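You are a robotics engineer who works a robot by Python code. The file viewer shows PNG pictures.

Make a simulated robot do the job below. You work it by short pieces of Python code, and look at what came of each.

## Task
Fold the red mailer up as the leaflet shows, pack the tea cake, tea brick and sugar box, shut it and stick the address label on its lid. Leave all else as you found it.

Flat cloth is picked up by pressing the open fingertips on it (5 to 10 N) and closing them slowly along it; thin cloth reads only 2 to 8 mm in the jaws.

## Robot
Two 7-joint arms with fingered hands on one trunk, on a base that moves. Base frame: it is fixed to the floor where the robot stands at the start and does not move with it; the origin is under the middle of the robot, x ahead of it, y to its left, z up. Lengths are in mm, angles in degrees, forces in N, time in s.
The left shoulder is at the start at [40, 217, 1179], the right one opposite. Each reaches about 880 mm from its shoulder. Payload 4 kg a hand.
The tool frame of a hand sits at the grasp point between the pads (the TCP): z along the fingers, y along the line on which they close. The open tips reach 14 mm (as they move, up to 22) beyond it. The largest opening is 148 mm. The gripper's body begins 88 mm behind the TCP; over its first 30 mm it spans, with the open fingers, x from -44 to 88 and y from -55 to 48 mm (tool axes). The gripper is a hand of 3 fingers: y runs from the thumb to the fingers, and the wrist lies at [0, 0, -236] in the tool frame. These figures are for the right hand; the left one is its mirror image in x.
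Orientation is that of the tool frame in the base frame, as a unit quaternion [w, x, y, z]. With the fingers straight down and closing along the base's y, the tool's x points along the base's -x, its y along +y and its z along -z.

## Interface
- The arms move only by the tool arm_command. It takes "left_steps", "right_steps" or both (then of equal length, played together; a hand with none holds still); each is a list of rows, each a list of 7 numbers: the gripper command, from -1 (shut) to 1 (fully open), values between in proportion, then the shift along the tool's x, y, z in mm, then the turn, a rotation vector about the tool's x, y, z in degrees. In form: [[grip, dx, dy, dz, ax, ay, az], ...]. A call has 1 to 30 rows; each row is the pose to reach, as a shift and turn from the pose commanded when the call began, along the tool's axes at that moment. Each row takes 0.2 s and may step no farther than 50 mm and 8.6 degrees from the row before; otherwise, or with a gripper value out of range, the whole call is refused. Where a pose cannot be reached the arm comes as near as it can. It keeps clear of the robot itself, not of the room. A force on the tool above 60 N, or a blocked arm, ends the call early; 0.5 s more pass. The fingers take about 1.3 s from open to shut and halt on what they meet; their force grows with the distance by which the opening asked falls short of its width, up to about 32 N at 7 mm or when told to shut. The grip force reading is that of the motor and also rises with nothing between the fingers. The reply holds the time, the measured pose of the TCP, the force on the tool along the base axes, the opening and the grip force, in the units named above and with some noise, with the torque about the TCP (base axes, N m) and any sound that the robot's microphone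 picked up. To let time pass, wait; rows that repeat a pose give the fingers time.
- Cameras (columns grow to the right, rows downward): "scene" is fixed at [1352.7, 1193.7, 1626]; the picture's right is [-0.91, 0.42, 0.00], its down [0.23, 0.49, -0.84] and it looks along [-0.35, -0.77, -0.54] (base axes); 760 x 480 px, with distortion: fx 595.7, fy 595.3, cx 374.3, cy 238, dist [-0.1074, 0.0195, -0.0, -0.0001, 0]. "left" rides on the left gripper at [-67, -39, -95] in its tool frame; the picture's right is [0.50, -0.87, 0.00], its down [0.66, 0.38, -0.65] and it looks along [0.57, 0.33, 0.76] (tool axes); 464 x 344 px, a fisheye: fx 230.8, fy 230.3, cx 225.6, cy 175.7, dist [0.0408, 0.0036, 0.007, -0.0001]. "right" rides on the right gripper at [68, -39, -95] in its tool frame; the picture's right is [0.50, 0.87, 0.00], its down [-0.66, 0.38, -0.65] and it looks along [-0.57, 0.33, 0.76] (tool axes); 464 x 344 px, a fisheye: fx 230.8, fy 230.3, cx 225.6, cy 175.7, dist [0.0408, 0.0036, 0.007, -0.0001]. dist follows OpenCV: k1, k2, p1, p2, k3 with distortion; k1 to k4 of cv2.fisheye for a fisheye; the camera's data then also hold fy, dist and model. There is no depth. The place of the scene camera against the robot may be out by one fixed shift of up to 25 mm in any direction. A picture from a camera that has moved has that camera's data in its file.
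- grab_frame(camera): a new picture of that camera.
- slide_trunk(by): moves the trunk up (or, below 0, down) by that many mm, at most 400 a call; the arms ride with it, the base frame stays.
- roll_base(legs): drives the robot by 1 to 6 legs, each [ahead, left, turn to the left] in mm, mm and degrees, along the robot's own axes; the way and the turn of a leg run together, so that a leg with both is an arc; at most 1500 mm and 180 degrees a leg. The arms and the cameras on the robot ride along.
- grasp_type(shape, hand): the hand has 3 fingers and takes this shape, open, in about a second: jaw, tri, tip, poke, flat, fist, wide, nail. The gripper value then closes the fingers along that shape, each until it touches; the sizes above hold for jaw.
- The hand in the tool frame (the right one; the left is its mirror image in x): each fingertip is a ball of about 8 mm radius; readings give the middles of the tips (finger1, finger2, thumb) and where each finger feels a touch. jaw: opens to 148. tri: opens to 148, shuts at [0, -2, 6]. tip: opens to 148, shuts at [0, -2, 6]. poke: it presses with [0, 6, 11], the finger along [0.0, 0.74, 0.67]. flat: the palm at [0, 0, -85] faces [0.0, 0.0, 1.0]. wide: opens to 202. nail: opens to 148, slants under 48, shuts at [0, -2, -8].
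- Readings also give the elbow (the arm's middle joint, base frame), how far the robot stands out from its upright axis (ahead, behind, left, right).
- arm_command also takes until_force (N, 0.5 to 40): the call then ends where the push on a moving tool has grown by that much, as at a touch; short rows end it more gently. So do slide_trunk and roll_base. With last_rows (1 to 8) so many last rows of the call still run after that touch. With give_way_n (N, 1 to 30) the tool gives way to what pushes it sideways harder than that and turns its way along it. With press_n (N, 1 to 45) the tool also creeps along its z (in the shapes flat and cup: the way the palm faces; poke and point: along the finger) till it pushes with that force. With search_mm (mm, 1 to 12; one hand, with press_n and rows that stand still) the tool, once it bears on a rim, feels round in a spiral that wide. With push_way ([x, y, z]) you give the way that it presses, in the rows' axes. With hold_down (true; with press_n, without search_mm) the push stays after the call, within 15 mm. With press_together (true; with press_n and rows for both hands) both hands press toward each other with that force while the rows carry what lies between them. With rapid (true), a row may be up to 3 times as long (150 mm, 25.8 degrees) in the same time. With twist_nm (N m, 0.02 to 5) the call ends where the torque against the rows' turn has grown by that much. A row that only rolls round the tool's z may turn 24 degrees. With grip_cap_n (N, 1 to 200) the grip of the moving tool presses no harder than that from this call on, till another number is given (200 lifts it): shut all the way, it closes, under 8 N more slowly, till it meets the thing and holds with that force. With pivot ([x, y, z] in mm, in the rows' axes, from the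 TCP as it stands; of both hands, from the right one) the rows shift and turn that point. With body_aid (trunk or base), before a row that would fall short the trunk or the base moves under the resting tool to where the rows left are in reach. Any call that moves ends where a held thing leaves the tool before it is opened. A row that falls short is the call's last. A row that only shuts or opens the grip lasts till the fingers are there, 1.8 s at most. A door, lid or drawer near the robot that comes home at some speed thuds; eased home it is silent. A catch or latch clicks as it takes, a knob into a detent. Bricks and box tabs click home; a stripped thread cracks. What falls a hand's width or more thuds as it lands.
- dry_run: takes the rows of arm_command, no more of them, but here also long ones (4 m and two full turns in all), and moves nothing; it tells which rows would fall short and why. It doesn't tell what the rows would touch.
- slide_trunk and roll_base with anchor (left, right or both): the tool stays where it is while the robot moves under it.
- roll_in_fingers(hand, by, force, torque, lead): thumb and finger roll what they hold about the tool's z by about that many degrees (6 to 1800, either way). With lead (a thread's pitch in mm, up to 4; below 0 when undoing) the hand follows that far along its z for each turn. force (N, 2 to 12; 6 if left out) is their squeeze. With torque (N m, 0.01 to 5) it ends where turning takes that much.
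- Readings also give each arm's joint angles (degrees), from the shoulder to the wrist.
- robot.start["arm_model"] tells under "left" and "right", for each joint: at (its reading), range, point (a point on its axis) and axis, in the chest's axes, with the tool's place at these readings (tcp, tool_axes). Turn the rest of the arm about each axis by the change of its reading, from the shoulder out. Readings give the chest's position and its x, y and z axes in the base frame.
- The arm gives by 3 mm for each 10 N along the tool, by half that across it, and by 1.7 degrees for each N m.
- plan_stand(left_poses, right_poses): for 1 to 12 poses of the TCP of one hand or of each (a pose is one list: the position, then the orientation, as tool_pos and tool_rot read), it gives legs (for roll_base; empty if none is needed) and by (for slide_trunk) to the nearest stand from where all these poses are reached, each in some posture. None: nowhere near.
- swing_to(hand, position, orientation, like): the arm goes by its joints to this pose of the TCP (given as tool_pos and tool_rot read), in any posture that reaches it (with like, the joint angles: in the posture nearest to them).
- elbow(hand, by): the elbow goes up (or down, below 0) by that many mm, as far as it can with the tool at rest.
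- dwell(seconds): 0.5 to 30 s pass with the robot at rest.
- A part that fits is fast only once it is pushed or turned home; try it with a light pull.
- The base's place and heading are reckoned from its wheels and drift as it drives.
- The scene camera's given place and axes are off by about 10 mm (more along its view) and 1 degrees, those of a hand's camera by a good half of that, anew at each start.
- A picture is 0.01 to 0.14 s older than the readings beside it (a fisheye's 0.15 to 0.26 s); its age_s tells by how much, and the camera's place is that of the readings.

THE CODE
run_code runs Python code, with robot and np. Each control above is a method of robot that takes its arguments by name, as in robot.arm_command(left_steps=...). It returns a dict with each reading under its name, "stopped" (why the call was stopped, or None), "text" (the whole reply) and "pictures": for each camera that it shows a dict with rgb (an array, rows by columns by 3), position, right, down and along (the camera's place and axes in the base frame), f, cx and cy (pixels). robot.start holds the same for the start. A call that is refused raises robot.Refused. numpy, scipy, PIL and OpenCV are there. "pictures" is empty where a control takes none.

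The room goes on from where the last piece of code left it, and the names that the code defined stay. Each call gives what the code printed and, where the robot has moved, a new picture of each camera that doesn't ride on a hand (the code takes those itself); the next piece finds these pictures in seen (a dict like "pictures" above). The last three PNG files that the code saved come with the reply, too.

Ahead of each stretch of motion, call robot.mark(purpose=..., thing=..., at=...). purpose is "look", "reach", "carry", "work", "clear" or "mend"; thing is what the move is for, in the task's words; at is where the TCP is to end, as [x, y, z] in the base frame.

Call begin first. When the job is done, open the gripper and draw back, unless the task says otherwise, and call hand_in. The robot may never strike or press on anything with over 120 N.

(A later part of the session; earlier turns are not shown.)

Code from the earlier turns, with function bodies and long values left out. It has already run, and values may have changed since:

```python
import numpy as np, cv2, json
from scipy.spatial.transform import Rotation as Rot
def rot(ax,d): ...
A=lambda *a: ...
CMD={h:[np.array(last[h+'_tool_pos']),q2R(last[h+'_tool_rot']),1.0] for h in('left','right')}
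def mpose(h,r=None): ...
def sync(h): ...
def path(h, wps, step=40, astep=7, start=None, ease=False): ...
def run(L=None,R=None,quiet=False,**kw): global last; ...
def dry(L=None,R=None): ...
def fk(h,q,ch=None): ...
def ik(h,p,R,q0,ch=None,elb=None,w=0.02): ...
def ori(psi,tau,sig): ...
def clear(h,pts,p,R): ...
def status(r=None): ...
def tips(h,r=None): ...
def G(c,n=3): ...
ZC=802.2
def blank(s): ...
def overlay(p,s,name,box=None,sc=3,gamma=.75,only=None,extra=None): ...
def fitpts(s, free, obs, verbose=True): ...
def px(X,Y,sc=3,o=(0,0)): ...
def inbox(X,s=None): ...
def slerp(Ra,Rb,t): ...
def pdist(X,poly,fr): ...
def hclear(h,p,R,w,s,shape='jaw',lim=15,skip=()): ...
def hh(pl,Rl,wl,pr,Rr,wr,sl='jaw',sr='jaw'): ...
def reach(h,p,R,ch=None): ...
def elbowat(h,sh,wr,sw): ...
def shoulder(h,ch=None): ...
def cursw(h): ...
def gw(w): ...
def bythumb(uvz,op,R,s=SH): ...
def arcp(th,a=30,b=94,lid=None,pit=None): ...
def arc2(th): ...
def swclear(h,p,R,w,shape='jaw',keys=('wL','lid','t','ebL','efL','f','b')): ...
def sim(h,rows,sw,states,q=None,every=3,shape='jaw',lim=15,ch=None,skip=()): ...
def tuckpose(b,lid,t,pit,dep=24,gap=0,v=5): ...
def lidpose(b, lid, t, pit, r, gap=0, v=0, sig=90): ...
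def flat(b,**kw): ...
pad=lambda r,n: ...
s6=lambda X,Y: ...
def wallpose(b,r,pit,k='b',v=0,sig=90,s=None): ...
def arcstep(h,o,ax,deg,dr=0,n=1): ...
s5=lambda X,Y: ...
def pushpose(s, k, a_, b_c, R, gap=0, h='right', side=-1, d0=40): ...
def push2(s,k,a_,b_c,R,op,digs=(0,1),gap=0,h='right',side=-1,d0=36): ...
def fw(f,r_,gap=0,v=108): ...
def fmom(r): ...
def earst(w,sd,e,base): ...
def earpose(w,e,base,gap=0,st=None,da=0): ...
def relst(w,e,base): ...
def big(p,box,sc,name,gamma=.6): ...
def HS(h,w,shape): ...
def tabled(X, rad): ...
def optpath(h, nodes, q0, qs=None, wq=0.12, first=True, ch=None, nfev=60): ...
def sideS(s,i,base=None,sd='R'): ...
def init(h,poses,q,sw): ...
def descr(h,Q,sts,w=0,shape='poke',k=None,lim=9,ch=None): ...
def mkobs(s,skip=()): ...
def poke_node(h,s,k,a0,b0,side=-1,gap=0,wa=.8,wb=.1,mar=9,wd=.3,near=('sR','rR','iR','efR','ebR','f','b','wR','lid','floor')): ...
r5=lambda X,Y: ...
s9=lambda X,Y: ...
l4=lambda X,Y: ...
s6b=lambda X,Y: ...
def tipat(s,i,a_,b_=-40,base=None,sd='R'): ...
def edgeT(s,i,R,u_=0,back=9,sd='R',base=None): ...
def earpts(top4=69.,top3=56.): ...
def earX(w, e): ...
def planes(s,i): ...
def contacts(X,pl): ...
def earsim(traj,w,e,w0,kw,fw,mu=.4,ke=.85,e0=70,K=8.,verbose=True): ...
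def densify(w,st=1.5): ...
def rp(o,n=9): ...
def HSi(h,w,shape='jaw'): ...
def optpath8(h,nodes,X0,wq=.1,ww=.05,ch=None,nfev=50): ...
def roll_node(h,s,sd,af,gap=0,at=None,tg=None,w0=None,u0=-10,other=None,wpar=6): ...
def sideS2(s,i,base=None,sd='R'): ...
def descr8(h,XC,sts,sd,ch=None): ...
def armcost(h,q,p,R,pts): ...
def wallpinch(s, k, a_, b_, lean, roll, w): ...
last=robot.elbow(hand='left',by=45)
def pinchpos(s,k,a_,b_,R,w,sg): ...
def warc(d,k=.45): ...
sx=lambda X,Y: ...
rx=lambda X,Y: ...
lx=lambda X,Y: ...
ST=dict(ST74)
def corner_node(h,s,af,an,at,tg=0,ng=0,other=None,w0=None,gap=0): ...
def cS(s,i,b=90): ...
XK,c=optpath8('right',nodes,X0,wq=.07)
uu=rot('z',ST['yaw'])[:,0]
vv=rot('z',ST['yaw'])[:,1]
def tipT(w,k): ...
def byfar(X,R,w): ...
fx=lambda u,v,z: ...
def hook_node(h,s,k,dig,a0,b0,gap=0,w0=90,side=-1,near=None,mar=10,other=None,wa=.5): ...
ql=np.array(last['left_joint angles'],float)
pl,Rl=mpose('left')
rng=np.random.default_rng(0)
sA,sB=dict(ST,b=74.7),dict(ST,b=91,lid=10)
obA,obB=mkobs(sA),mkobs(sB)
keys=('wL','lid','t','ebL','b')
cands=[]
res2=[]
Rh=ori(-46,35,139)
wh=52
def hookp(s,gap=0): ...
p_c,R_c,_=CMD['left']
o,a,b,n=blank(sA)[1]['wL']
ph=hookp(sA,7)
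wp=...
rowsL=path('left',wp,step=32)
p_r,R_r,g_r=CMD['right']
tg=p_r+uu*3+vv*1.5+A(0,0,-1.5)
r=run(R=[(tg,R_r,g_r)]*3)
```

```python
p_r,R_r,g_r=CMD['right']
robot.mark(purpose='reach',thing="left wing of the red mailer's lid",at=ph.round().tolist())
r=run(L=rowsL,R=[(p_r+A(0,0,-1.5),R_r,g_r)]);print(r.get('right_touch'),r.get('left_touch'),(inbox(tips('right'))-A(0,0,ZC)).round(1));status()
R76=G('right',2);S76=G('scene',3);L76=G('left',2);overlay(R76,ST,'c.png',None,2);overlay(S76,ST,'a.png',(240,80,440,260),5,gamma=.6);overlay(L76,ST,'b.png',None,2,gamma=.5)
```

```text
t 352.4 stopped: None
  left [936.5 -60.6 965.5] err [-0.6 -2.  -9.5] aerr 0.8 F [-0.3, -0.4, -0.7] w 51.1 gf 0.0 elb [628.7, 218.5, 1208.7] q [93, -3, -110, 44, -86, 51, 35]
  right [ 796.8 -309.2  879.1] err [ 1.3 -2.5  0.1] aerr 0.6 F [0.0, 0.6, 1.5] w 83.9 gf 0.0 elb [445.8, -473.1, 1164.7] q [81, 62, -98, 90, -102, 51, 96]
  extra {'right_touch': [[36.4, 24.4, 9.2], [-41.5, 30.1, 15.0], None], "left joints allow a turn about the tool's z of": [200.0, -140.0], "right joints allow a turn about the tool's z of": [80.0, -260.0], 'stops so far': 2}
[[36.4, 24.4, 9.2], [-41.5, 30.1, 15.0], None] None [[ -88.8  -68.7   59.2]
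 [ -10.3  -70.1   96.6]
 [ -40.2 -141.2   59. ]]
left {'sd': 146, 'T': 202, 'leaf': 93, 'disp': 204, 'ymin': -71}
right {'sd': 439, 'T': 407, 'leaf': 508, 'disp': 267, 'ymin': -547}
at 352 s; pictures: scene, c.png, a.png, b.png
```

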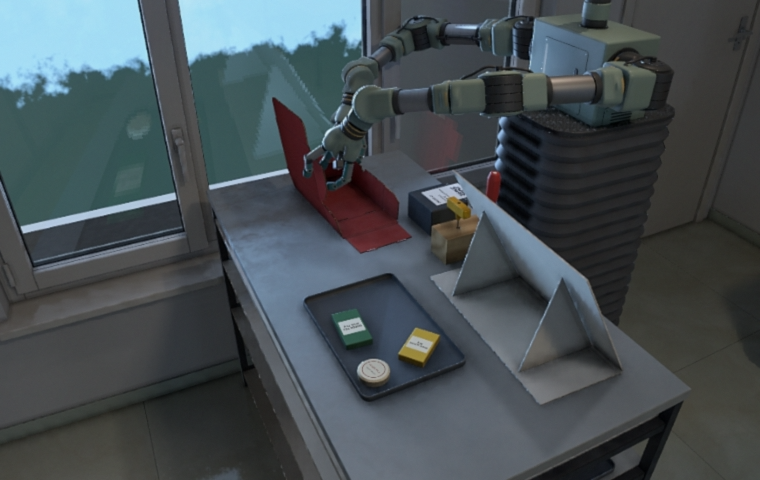

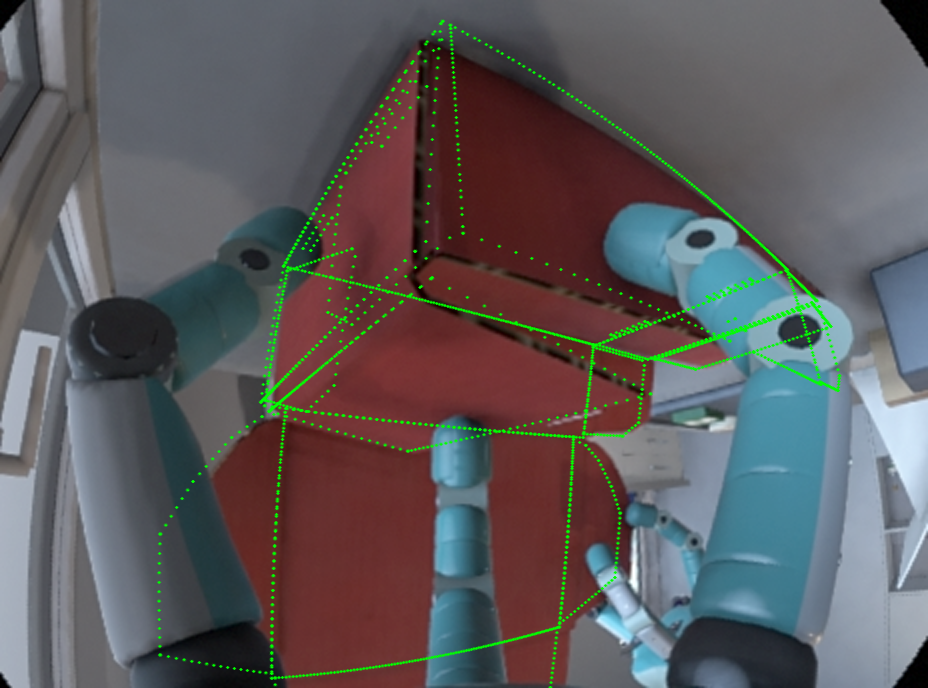

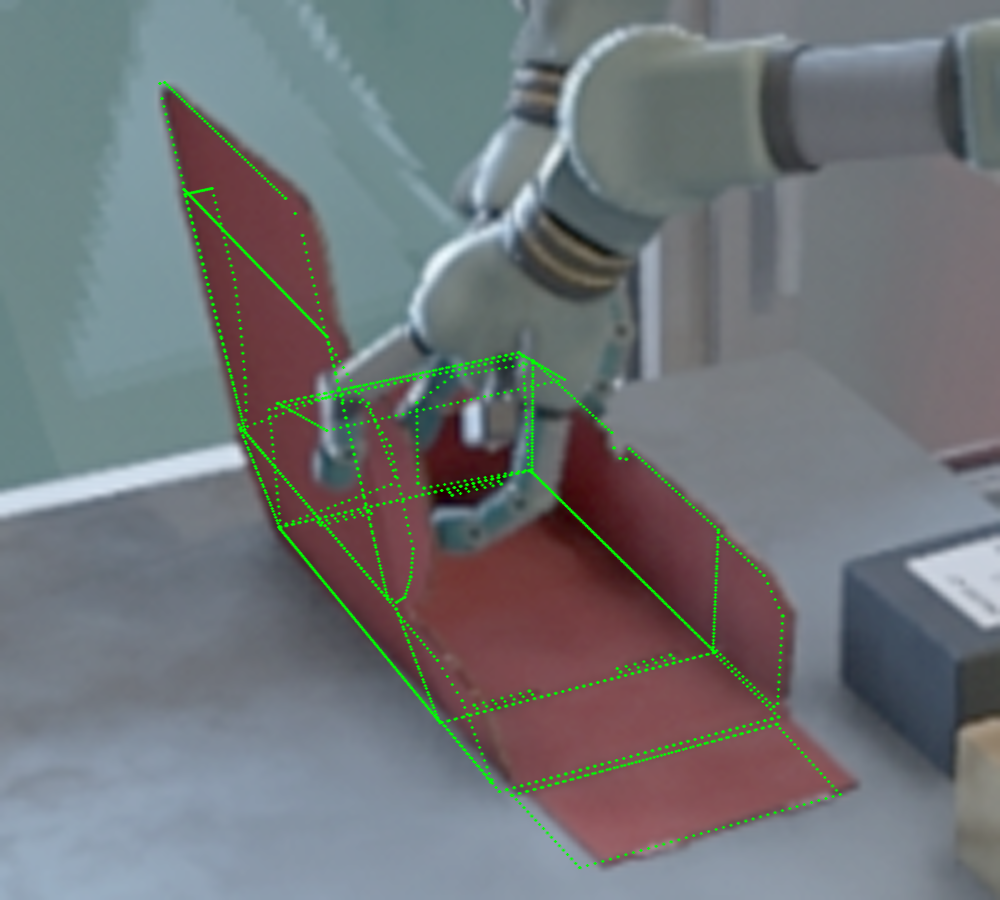

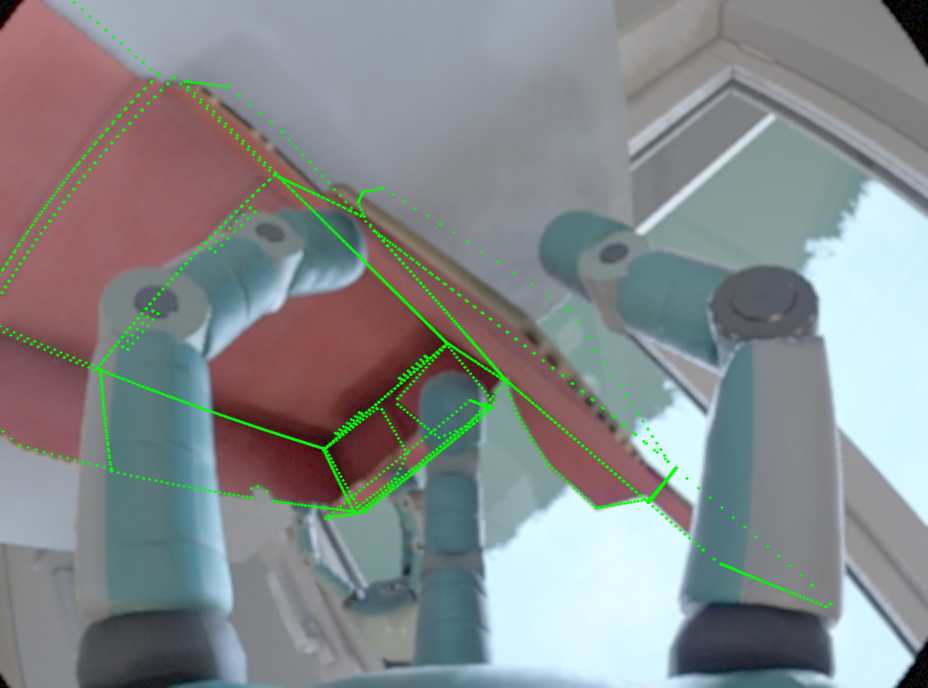

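```python
sync('left');big(R76,(170,0,400,230),4,'c.png',.55);big(S76,(250,90,420,260),6,'a.png',.55);big(L76,(0,0,464,344),2,'b.png',.55)
```

```text
at 352 s; pictures: c.png, a.png, b.png
```

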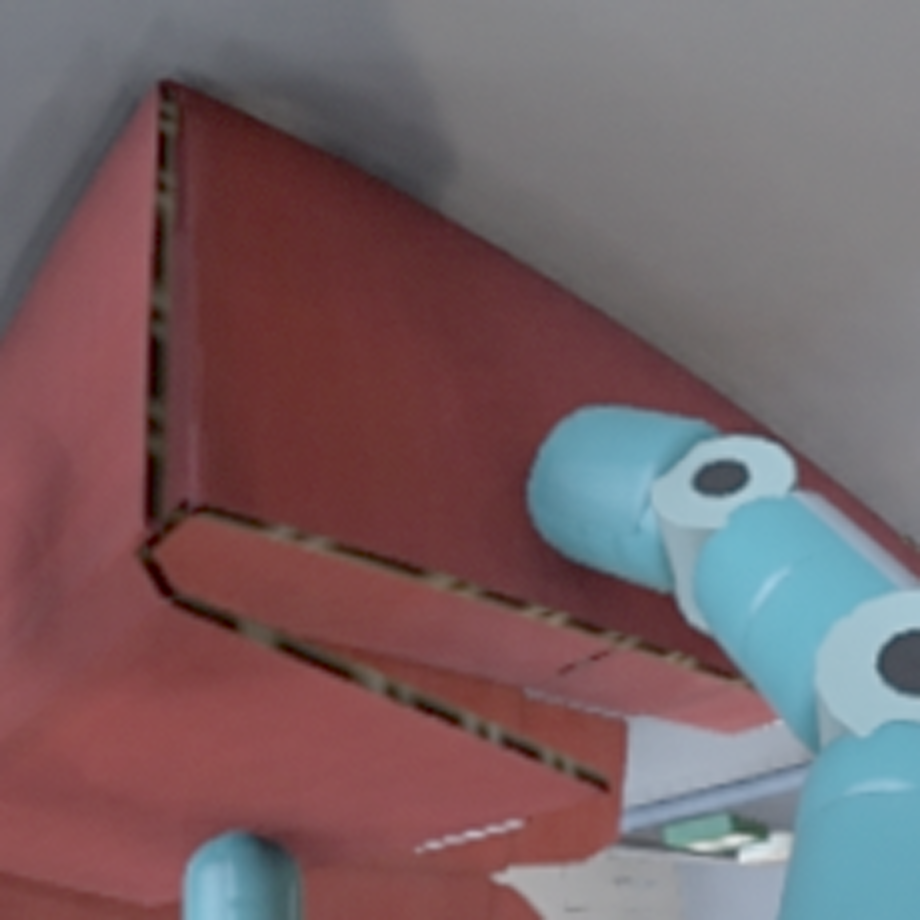

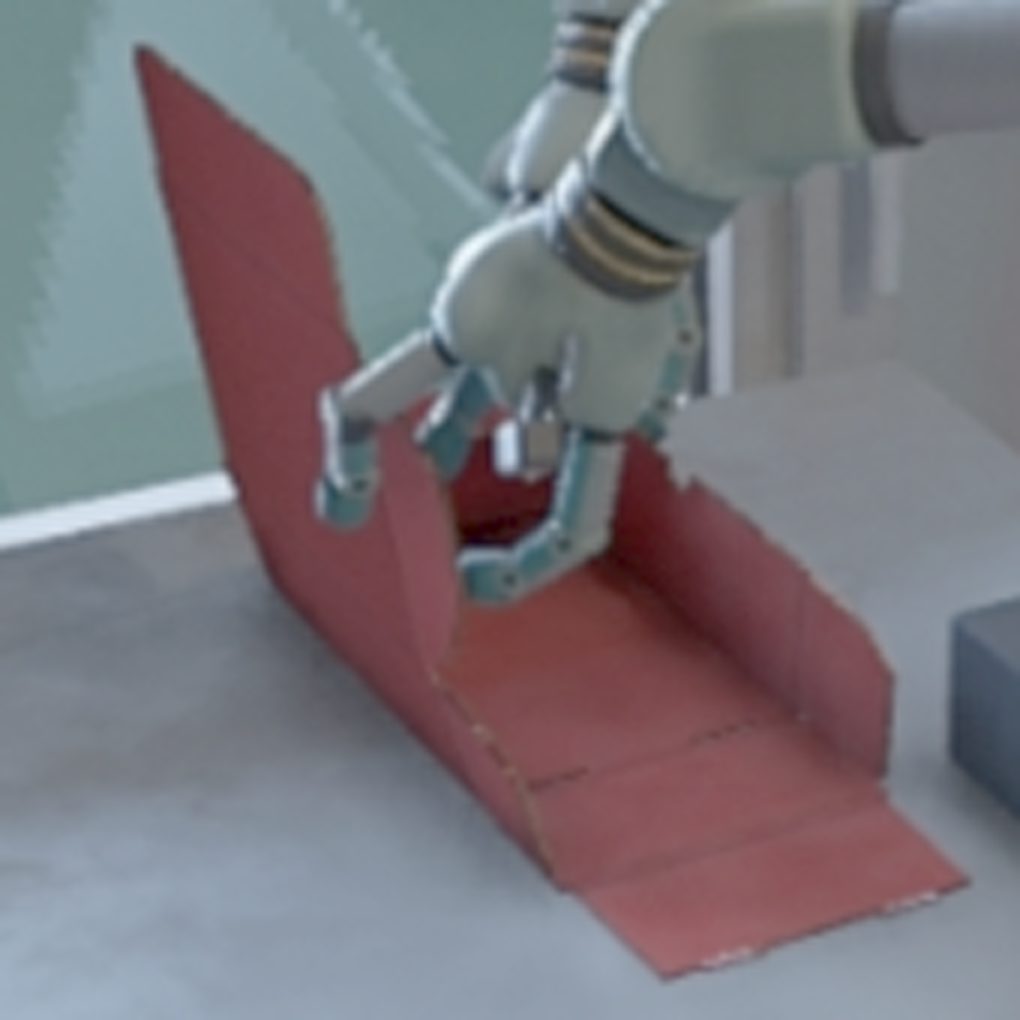

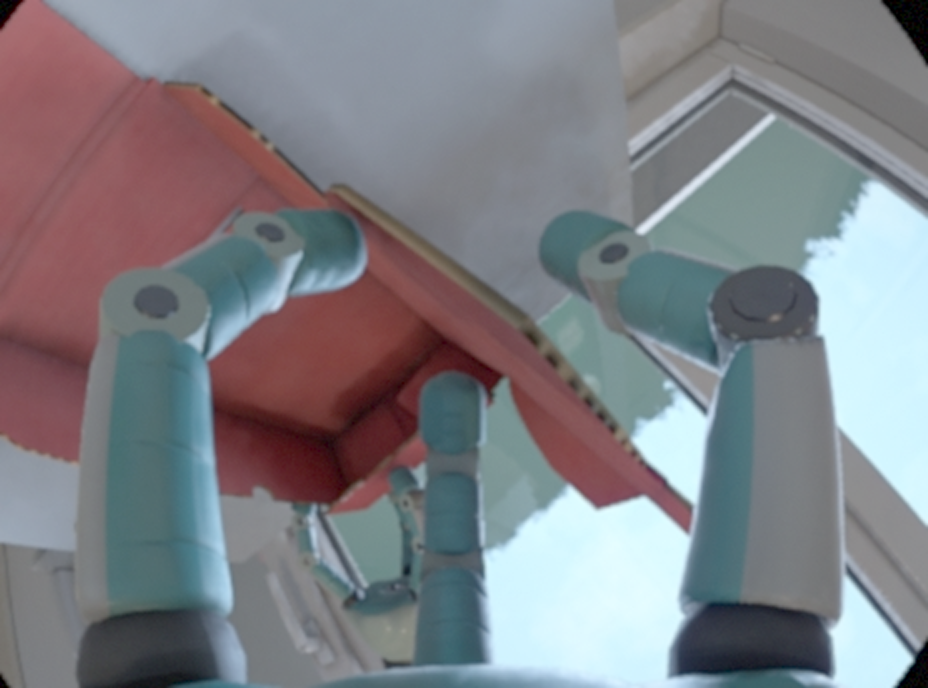

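```python
r4=lambda X,Y:px(X,Y,4,(170,0))
obs=[(S76,'iL',1,sx(970,881)),(S76,'iL',2,sx(665,978)),(S76,'t',1,sx(140,45)),(S76,'efL',3,sx(892,675)),(S76,'floor',1,sx(803,715)),
(R76,'floor',0,r4(166,82)),(R76,'efR',5,r4(190,508)),(R76,'iR',1,r4(608,785)),(R76,'iR',0,r4(172,598)),(R76,'lid',3,r4(497,876)),
(L76,'wL',5,px(530,328,2)),(L76,'wL',4,px(338,187,2)),(L76,'wR',4,px(548,465,2)),(L76,'wR',5,px(598,507,2)),(L76,'floor',0,px(331,443,2)),(L76,'floor',3,px(443,342,2))]
t=fitpts(ST,['x','y','yaw','sR','iR','b','f','lid','wR'],obs);ST76=t
print((inbox(tips('right'),t)-A(0,0,ZC)).round(1));o,a,b,n=blank(t)[1]['wL'];print(((tips('left')-o)@np.array([a,b,n]).T).round(1))
def hookp(s,a_=42,b_=106,gap=0): o,a,b,n=blank(s)[1]['wL'];return o+a*a_+b*b_-n*(10.2+gap)-Rh@tipT(wh,2)
seq=[(t['b'],t['lid'],42),(79,t['lid']+2,38),(83,t['lid']+3,34),(87,t['lid']+3,30),(90,t['lid']+3,27)]
wp=[(hookp(dict(t,b=b_,lid=l_),a_),Rh,gw(wh)) for b_,l_,a_ in seq]
for w_,(b_,l_,a_) in zip(wp,seq): s=dict(t,b=b_,lid=l_);print(w_[0].round(),hclear('left',w_[0],Rh,wh,s,lim=15),hclear('right',*mpose('right'),84,s,lim=30),hh(w_[0],Rh,wh,*mpose('right'),84))
```

```text
{'x': 844.7, 'y': -208.7, 'yaw': 4.7, 'sR': 90.1, 'iR': 80.8, 'b': 78.0, 'f': 89.6, 'lid': 3.2, 'wR': 31.9} res [-0.4  1.1 -0.2  0.8 -1.4  3.1 -0.9  0.2 -0.1  1.   2.3  0.4 -0.6 -1.1 -0.2  0.   0.2 -0.3 -1.2 -0.4 -3.8 -1.3  0.5  3.3  0.3 -0.5 -0.3  0.4 -0.6
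  0.2  3.8 -3.8]
[[ -94.7  -68.2   59.2]
 [ -16.3  -73.1   96.6]
 [ -49.3 -142.8   59. ]]
[[ 54.3  65.5  12.6]
 [  0.7  88.9  23.8]
 [ 29.6 102.4 -25.2]]
[921. -50. 971.] {'wL': (-2, 'f2.1')} {'f': (2, 'tip0'), 'efR': (11, 'tip2'), 'sR': (10, 'tip2'), 'rR': (16, 'f2.2'), 'iR': (0, 'tip1')} (205, 'f0.1', 'f1.0')
[915. -55. 973.] {'wL': (-1, 'f2.1')} {'f': (2, 'tip0'), 'efR': (11, 'tip2'), 'sR': (10, 'tip2'), 'rR': (16, 'f2.2'), 'iR': (0, 'tip1')} (199, 'f0.1', 'f1.0')
[901. -60. 975.] {'wL': (0, 'tip2')} {'f': (2, 'tip0'), 'efR': (11, 'tip2'), 'sR': (10, 'tip2'), 'rR': (16, 'f2.2'), 'iR': (0, 'tip1')} (191, 'f0.1', 'f1.0')
[888. -65. 976.] {'wL': (0, 'tip2')} {'f': (2, 'tip0'), 'efR': (11, 'tip2'), 'sR': (10, 'tip2'), 'rR': (16, 'f2.2'), 'iR': (0, 'tip1')} (184, 'f0.1', 'f1.0')
[879. -69. 976.] {'wL': (0, 'tip2')} {'f': (2, 'tip0'), 'efR': (11, 'tip2'), 'sR': (10, 'tip2'), 'rR': (16, 'f2.2'), 'iR': (0, 'tip1')} (179, 'f0.1', 'f1.0')
at 352 s; pictures: none, as the robot has not moved
```

```python
robot.mark(purpose='work',thing='back wall of the red mailer',at=wp[3][0].round().tolist())
rows=path('left',[(A(922,-54,970),Rh,gw(wh))]+wp[1:4],step=8)
r=run(L=rows+rows[-1:]*2);print(r.get('right_touch'),r.get('left_touch'),r['right_wrist_force'])
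R77=G('right',2);S77=G('scene',3);L77=G('left',2);s_t=dict(ST76,b=87,lid=6);overlay(R77,s_t,'c.png',None,2);overlay(S77,s_t,'a.png',(240,80,440,260),5,gamma=.6);overlay(L77,s_t,'b.png',None,2,gamma=.5)
```

```text
t 354.7 stopped: None
  left [891.2 -64.7 978.7] err [2.8 0.3 2.9] aerr 0.4 F [0.1, -0.1, -0.8] w 51.1 gf 0.1 elb [627.7, 250.8, 1246.8] q [100, 2, -114, 65, -95, 45, 58]
  extra {'left_mean force': [0.28, 0.37, -0.12], 'right_mean force': [-0.31, -0.18, 1.56], 'right_touch': [[35.9, 25.8, 7.8], [-41.9, 29.9, 14.7], None], "left joints allow a turn about the tool's z of": [220.0, -120.0], 'stops so far': 2}
[[35.9, 25.8, 7.8], [-41.9, 29.9, 14.7], None] None [-0.3, -0.3, 2.3]
at 355 s; pictures: scene, c.png, a.png, b.png
```

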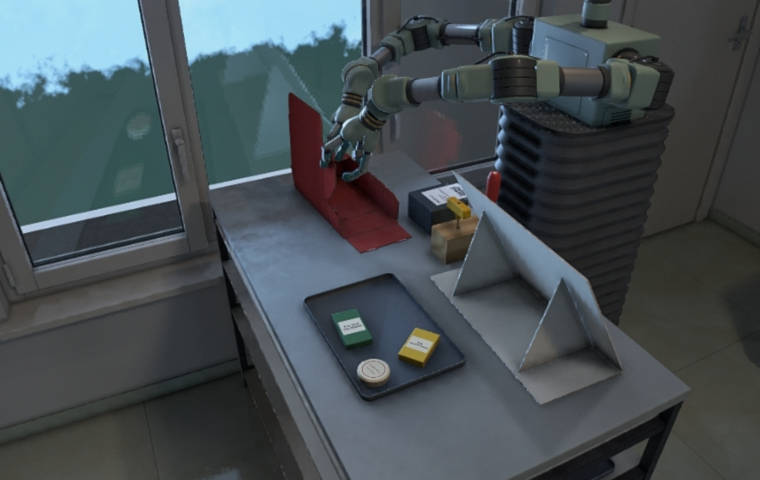

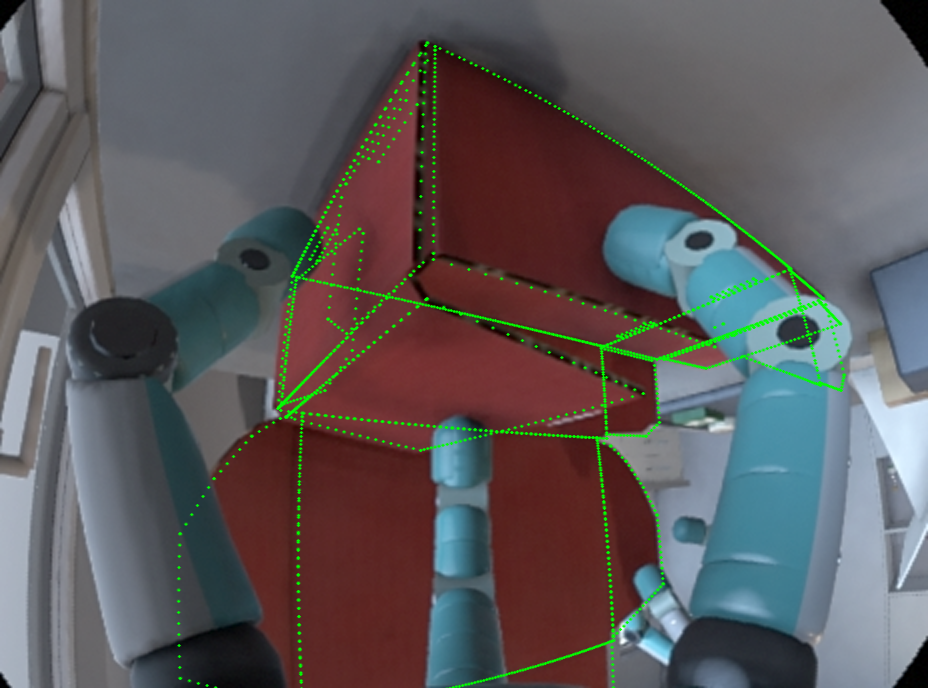

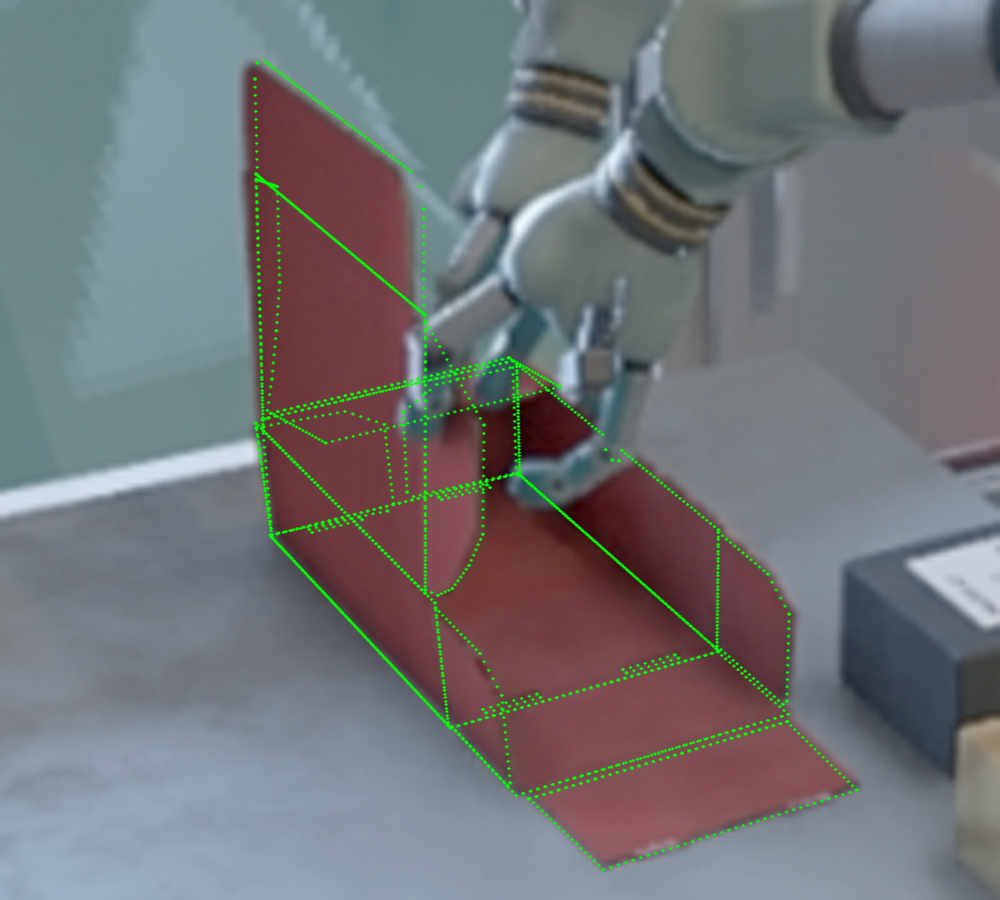

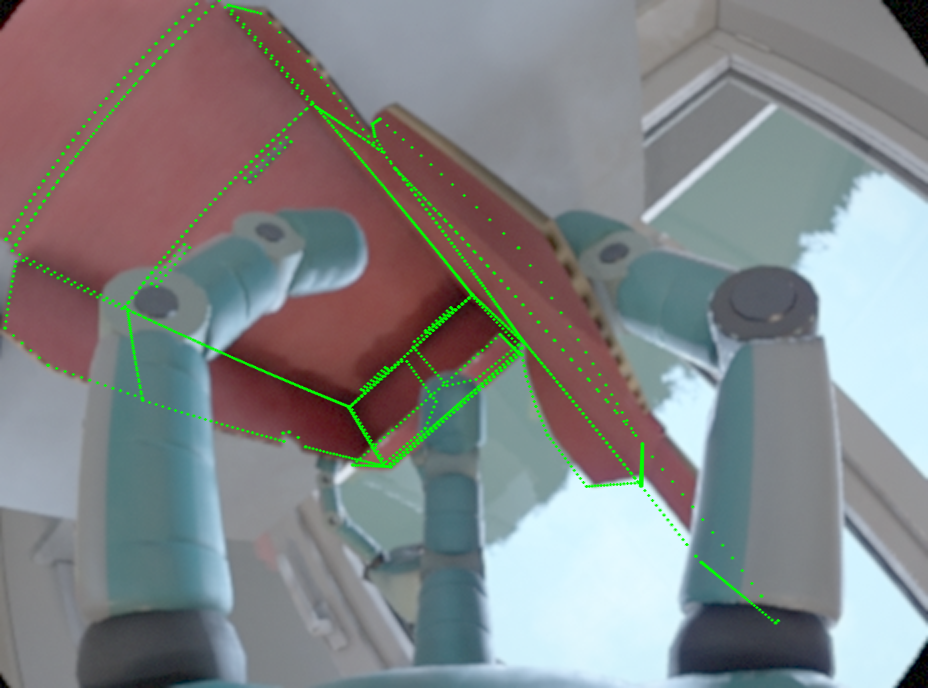

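```python
ST=dict(ST76,lid=5)
SK=[(90,94,54,55,57,3,1.8),(90,110,54,48,50,1,1.8),(90,128,53,41,42,.5,1.8),(90,145,52,34,35,.5,1.8),(90,162,50,29,30,.5,1.8),(90,178,48,26,27,.5,1.8)]
stsK=[dict(cS(c[0],c[1]),wR=20) for c in SK]
nodes=[corner_node('right',s,*c[2:]) for s,c in zip(stsK,SK)]
XK2,c=optpath8('right',nodes,XK[1:],wq=.07);print(c)
PK=[(*fk('right',x[:7])[:2],gw(x[7])) for x in XK2]
for (p,R,g),s in zip(PK,stsK):
    S_,tag=HSi('right',(g+1)*74);X=S_[:,:3]@R.T+p;print(p.round(),round((g+1)*74),inbox(np.array([X[tag=='tip%d'%k][0] for k in range(3)])-A(0,0,ZC),s).round(1).tolist())
robot.mark(purpose='work',thing='back wall of the red mailer',at=(CMD['left'][0]-uu*12).round().tolist())
p_l,R_l,g_l=CMD['left'];r=run(L=path('left',[(p_l-uu*12-vv*3,R_l,g_l)],step=5),quiet=True);print(r['left_wrist_force'])
robot.mark(purpose='work',thing='right inner panel of the red mailer',at=PK[2][0].round().tolist())
offR=A(-1,1.5,.5)
rows=path('right',[(p+offR,R,g) for p,R,g in PK[:3]],step=5,astep=2.5)
r=run(R=rows+rows[-1:]*2,until_force=9,grip_cap_n=14);print(r.get('right_touch'),(inbox(tips('right'))-A(0,0,ZC)).round(1))
R78=G('right',2);S78=G('scene',3);L78=G('left',2);s_t=dict(stsK[2],wR=30);overlay(R78,s_t,'c.png',None,2);overlay(S78,s_t,'a.png',(240,80,440,260),5,gamma=.6);overlay(L78,s_t,'b.png',(130,100,330,280),5,gamma=.5)
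```

```text
1.8628035072395193
[ 800. -308.  874.] 76 [[-93.5, -79.2, 55.7], [-21.4, -63.8, 85.5], [-38.2, -136.2, 57.3]]
[ 798. -308.  864.] 70 [[-93.4, -82.3, 48.0], [-24.5, -64.0, 69.6], [-40.1, -134.2, 50.2]]
[ 795. -311.  853.] 61 [[-93.4, -87.6, 39.9], [-30.6, -69.7, 53.2], [-45.3, -133.7, 41.9]]
[ 791. -316.  844.] 49 [[-93.3, -94.0, 33.2], [-39.3, -79.3, 40.3], [-53.2, -133.7, 34.8]]
[ 784. -323.  838.] 34 [[-93.3, -101.7, 28.6], [-50.7, -91.9, 31.7], [-63.5, -133.7, 29.5]]
[ 778. -331.  835.] 20 [[-93.1, -110.2, 26.4], [-62.7, -104.9, 27.3], [-73.3, -133.9, 26.7]]
[-0.3, 0.0, 0.1]
t 359.1 stopped: None
  right [ 795.  -310.1  853.1] err [ 0.6 -0.7 -0.5] aerr 0.4 F [1.0, 1.2, 1.7] w 61.2 gf 0.1 elb [500.3, -432.1, 1175.7] q [87, 52, -106, 80, -104, 69, 75]
  extra {'left_mean force': [0.32, 0.28, -0.11], 'right_mean force': [0.04, 0.41, 2.0], 'right_touch': [[21.7, 15.5, 5.1], [-32.8, 13.3, 12.8], None], "right joints allow a turn about the tool's z of": [100.0, -240.0], 'stops so far': 2}
[[21.7, 15.5, 5.1], [-32.8, 13.3, 12.8], None] [[ -89.2  -88.2   41.1]
 [ -32.8  -70.2   55.6]
 [ -46.1 -130.4   44.2]]
at 359 s; pictures: scene, c.png, a.png, b.png
```

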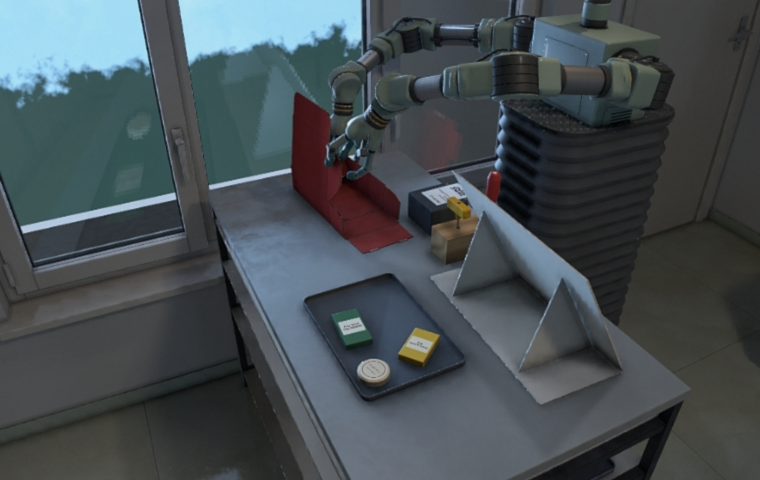

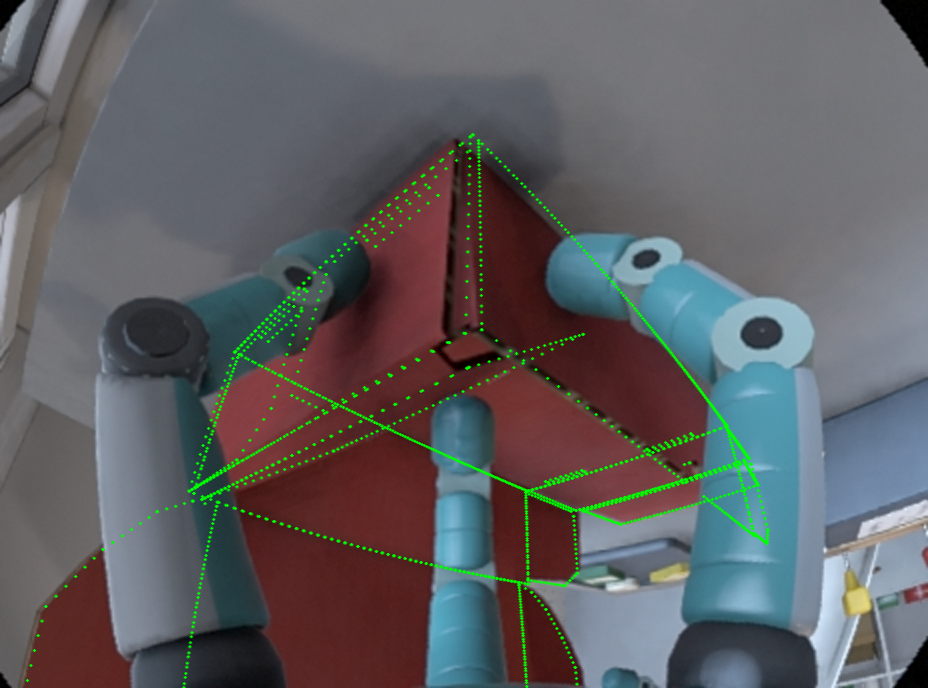

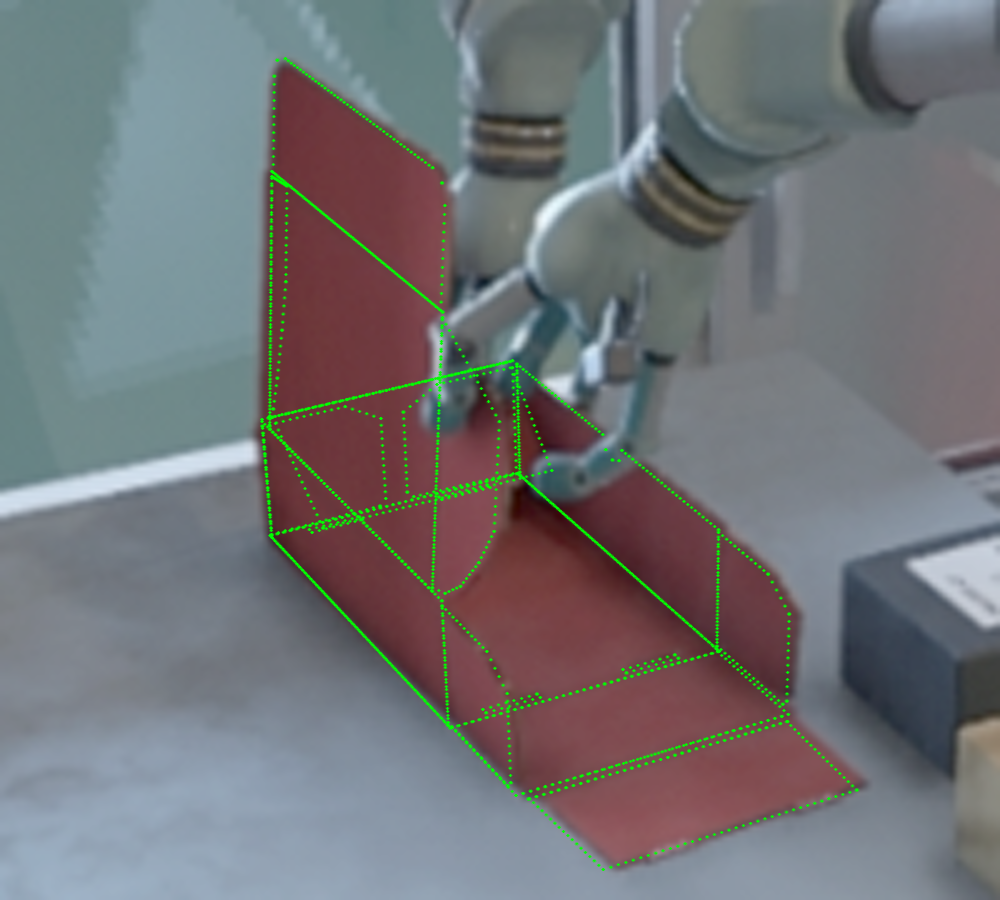

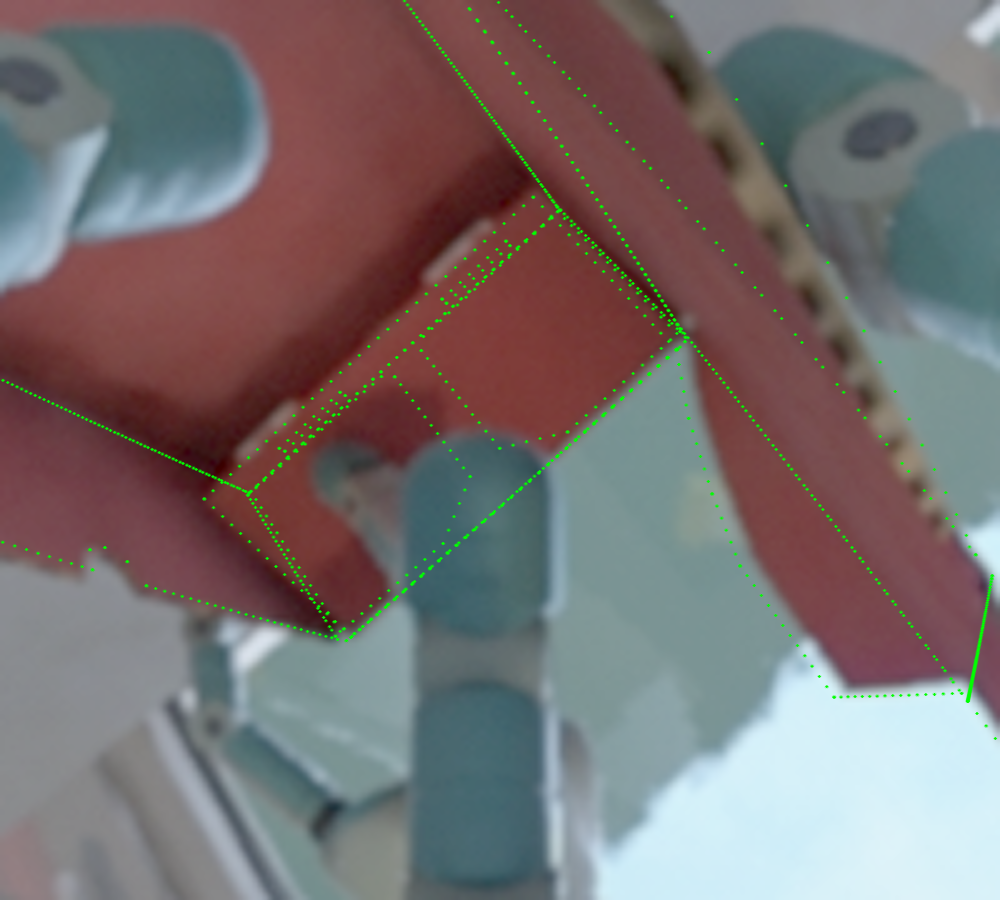

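```python
for h in('left','right'): print(h,last[h+'_width'],np.round(last[h+'_fingertips'],1).tolist(),np.linalg.norm(np.array(last[h+'_fingertips'])[:,:2],axis=1).round(1),CMD[h][2])
big(R78,(150,40,400,280),4,'c.png',.55);big(S78,(250,90,420,260),6,'a.png',.55)
```

```text
left 50.5 [[-29.6, 16.3, 5.6], [30.0, 16.9, 6.0], [0.5, -33.6, 6.3]] [33.8 34.4 33.6] -0.29729729729729726
right 61.2 [[29.2, 16.7, 5.2], [-31.7, 18.6, 3.2], [-0.7, -35.8, 4.3]] [33.6 36.8 35.8] -0.17691488796276134
at 359 s; pictures: c.png, a.png
```

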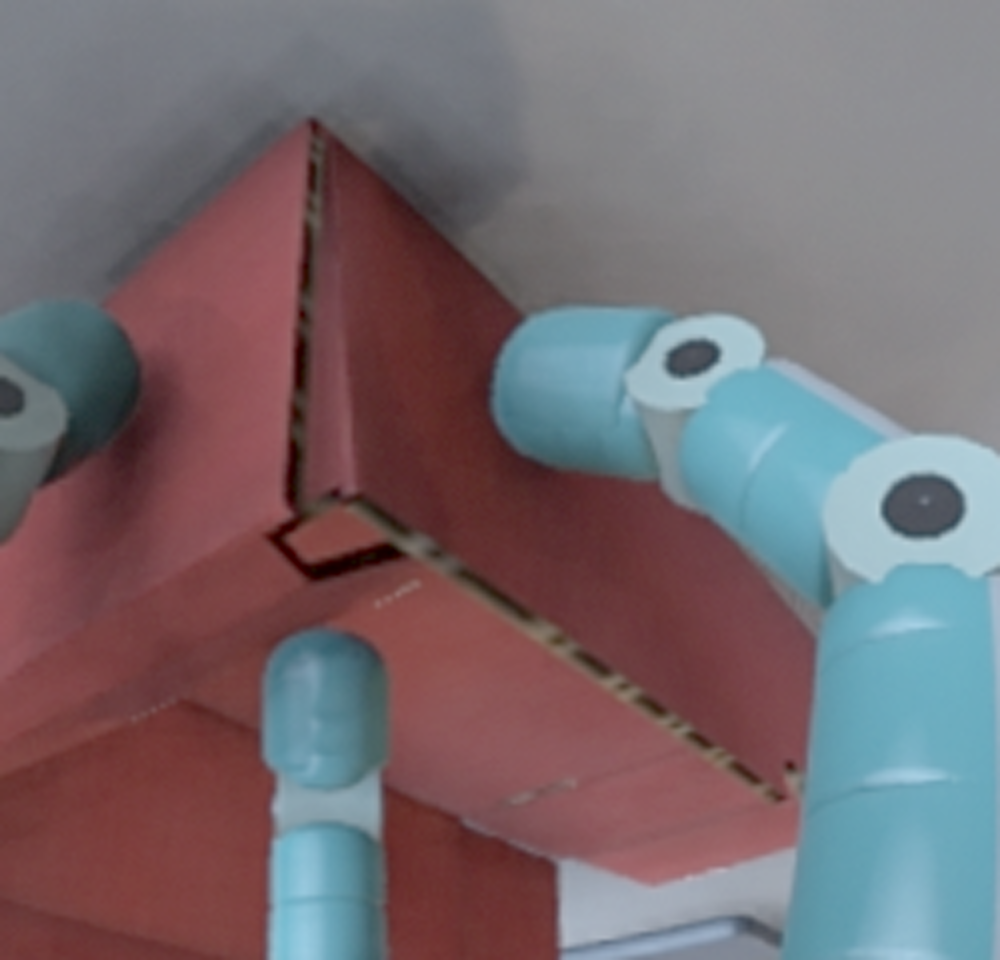

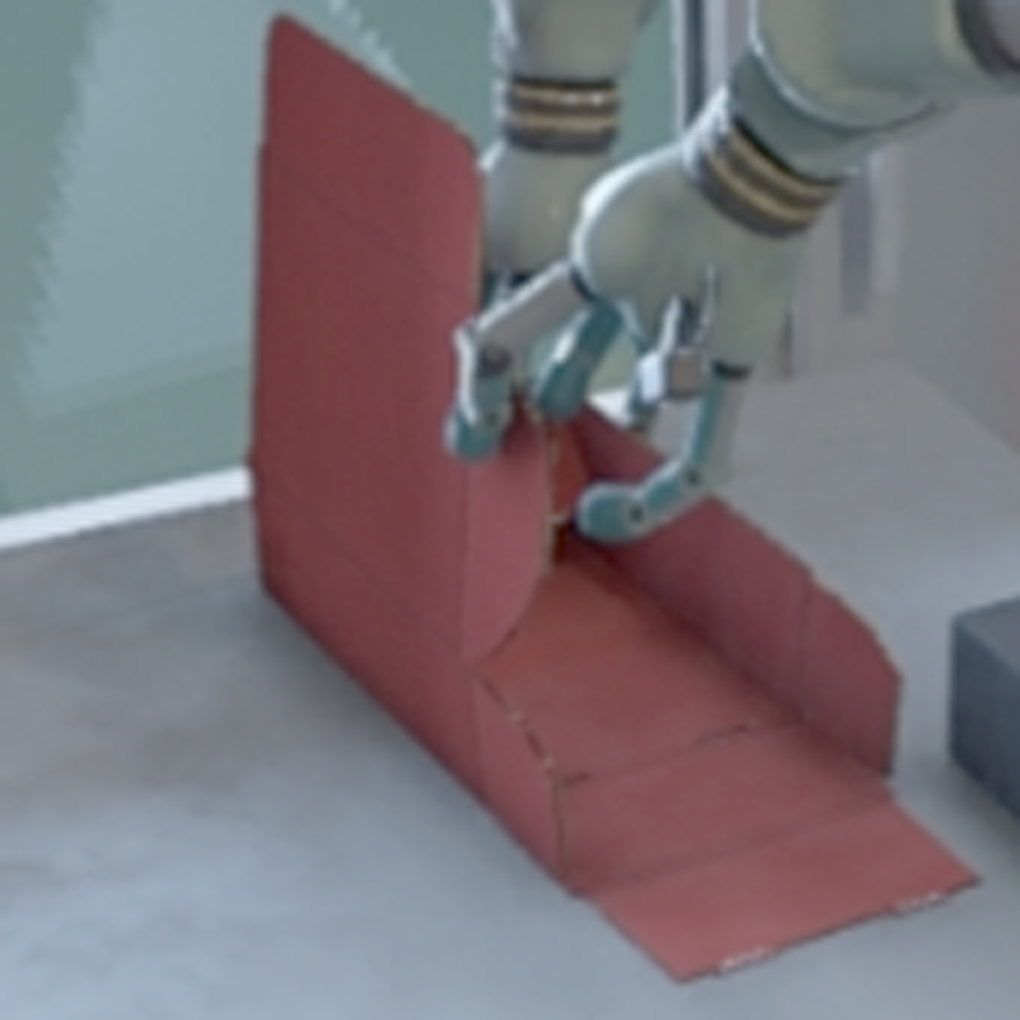

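```python
r4=lambda X,Y:px(X,Y,4,(150,40));l5=lambda X,Y:px(X,Y,5,(130,100))
obs=[(S78,'iL',1,sx(982,880)),(S78,'iL',2,sx(678,981)),(S78,'t',1,sx(275,25)),(S78,'efL',3,sx(902,678)),(S78,'floor',1,sx(805,718)),(S78,'floor',3,sx(262,583)),(S78,'lid',3,sx(467,665)),
(R78,'floor',0,r4(315,122)),(R78,'efR',5,r4(345,497)),(R78,'sR',1,r4(292,510)),(R78,'iR',0,r4(318,575)),(R78,'iR',2,r4(185,700)),(R78,'iL',2,r4(652,884)),
(L78,'iR',2,l5(535,183)),(L78,'iR',1,l5(212,492)),(L78,'wR',5,l5(848,683))]
t=fitpts(dict(s_t,yaw=6.3,f=87),['x','y','yaw','sR','iR','b','f','lid','wR'],obs);ST78=t
T=tips('right');print((inbox(T,t)-A(0,0,ZC)).round(1));F=blank(t)[1]
for k,j in(('f',0),('iR',1),('sR',2)): o,a,b,n=F[k];print(k,((T[j]-o)@np.array([a,b,n]).T).round(1))
overlay(R78,t,'c.png',(150,40,400,280),4,gamma=.55)
```

```text
{'x': 844.5, 'y': -207.1, 'yaw': 6.0, 'sR': 88.9, 'iR': 138.2, 'b': 89.6, 'f': 89.0, 'lid': 6.7, 'wR': 24.9} res [ -0.3   0.6   0.6   0.2   0.1   1.4  -0.9  -0.8   0.5   0.2  -0.1   0.6  -0.1  -2.3   3.8  -0.5  -0.2  -0.5   0.8   0.3  -3.7   0.6 -33.5   1.
   0.7   0.6  -1.7   0.5  -0.1  -1.8  -0.   -0.1]
[[ -91.2  -87.8   41.1]
 [ -34.4  -71.1   55.6]
 [ -49.1 -130.9   44.2]]
f [ 41.3 -87.8  -9.5]
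iR [ 48.4 -34.4 -20.2]
sR [ 44.4 -49.1  -7.1]
at 359 s; pictures: c.png
```

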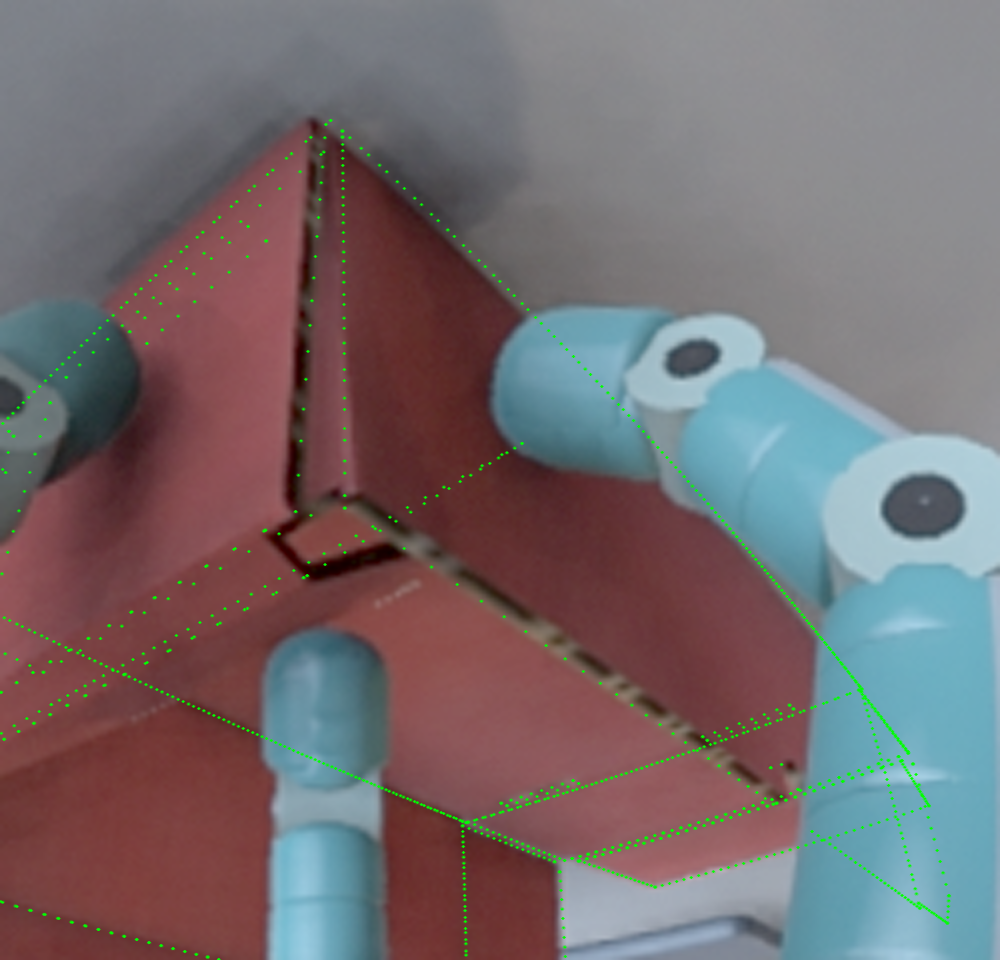

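```python
ST=dict(ST78,iR=127)
SK=[(90,143,53,35,36,-.5,.3),(90,160,51,29,30,-.5,.3),(90,172,49,27,28,-.5,.3),(90,181,48,26,27,-.5,.3)]
stsK=[dict(cS(c[0],c[1]),wR=20) for c in SK]
nodes=[corner_node('right',s,*c[2:]) for s,c in zip(stsK,SK)]
XK3,c=optpath8('right',nodes,XK2[[3,4,4,5]],wq=.07);print(c)
PK=[(*fk('right',x[:7])[:2],gw(x[7]+3)) for x in XK3]
for (p,R,g),s,x in zip(PK,stsK,XK3):
    S_,tag=HSi('right',x[7]);X=S_[:,:3]@R.T+p;print(p.round(),round(x[7]),inbox(np.array([X[tag=='tip%d'%k][0] for k in range(3)])-A(0,0,ZC),s).round(1).tolist())
robot.mark(purpose='work',thing='right inner panel of the red mailer',at=PK[1][0].round().tolist())
rows=path('right',[(p+A(0,0,.5),R,g) for p,R,g in PK[:2]],step=3,astep=2)
r=run(R=rows+rows[-1:]*2,until_force=10);print(r.get('right_touch'),(inbox(tips('right'))-A(0,0,ZC)).round(1),np.linalg.norm(np.array(last['right_fingertips'])[:,:2],axis=1).round(1))
R79=G('right',2);S79=G('scene',3);L79=G('left',2);s_t=dict(stsK[1],wR=25);overlay(R79,s_t,'c.png',(150,40,400,280),4,gamma=.55);overlay(S79,s_t,'a.png',(240,80,440,260),5,gamma=.6);overlay(L79,s_t,'b.png',(130,100,330,280),5,gamma=.5)
```

```text
2.5154183843703533
[ 795. -314.  846.] 51 [[-91.8, -91.9, 35.1], [-36.3, -77.3, 40.7], [-51.3, -132.8, 36.7]]
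[ 789. -321.  838.] 36 [[-91.8, -99.3, 28.7], [-47.7, -90.1, 31.7], [-61.7, -132.9, 29.5]]
[ 784. -327.  836.] 25 [[-91.7, -105.7, 26.8], [-57.1, -100.1, 28.4], [-69.5, -132.9, 27.1]]
[ 781. -332.  834.] 17 [[-91.2, -110.7, 25.9], [-63.2, -107.1, 26.9], [-74.1, -133.1, 26.0]]
t 362.2 stopped: None
  right [ 789.7 -322.8  838.4] err [ 0.9 -1.6 -0.3] aerr 0.6 F [-0.9, -0.3, 1.1] w 35.9 gf 1.0 elb [521.4, -414.9, 1176.2] q [88, 47, -110, 75, -107, 76, 77]
  extra {'left_mean force': [0.37, 0.06, 0.19], 'right_mean force': [-0.46, 0.8, 2.35], 'right_touch': [None, [-22.9, 6.9, 11.5], [-0.5, -17.7, 5.4]], "right joints allow a turn about the tool's z of": [100.0, -250.0], 'stops so far': 2}
[None, [-22.9, 6.9, 11.5], [-0.5, -17.7, 5.4]] [[ -87.2 -102.3   29.3]
 [ -47.9  -92.4   33.3]
 [ -60.8 -133.1   31.1]] [22.  25.  24.6]
at 363 s; pictures: scene, c.png, a.png, b.png
```

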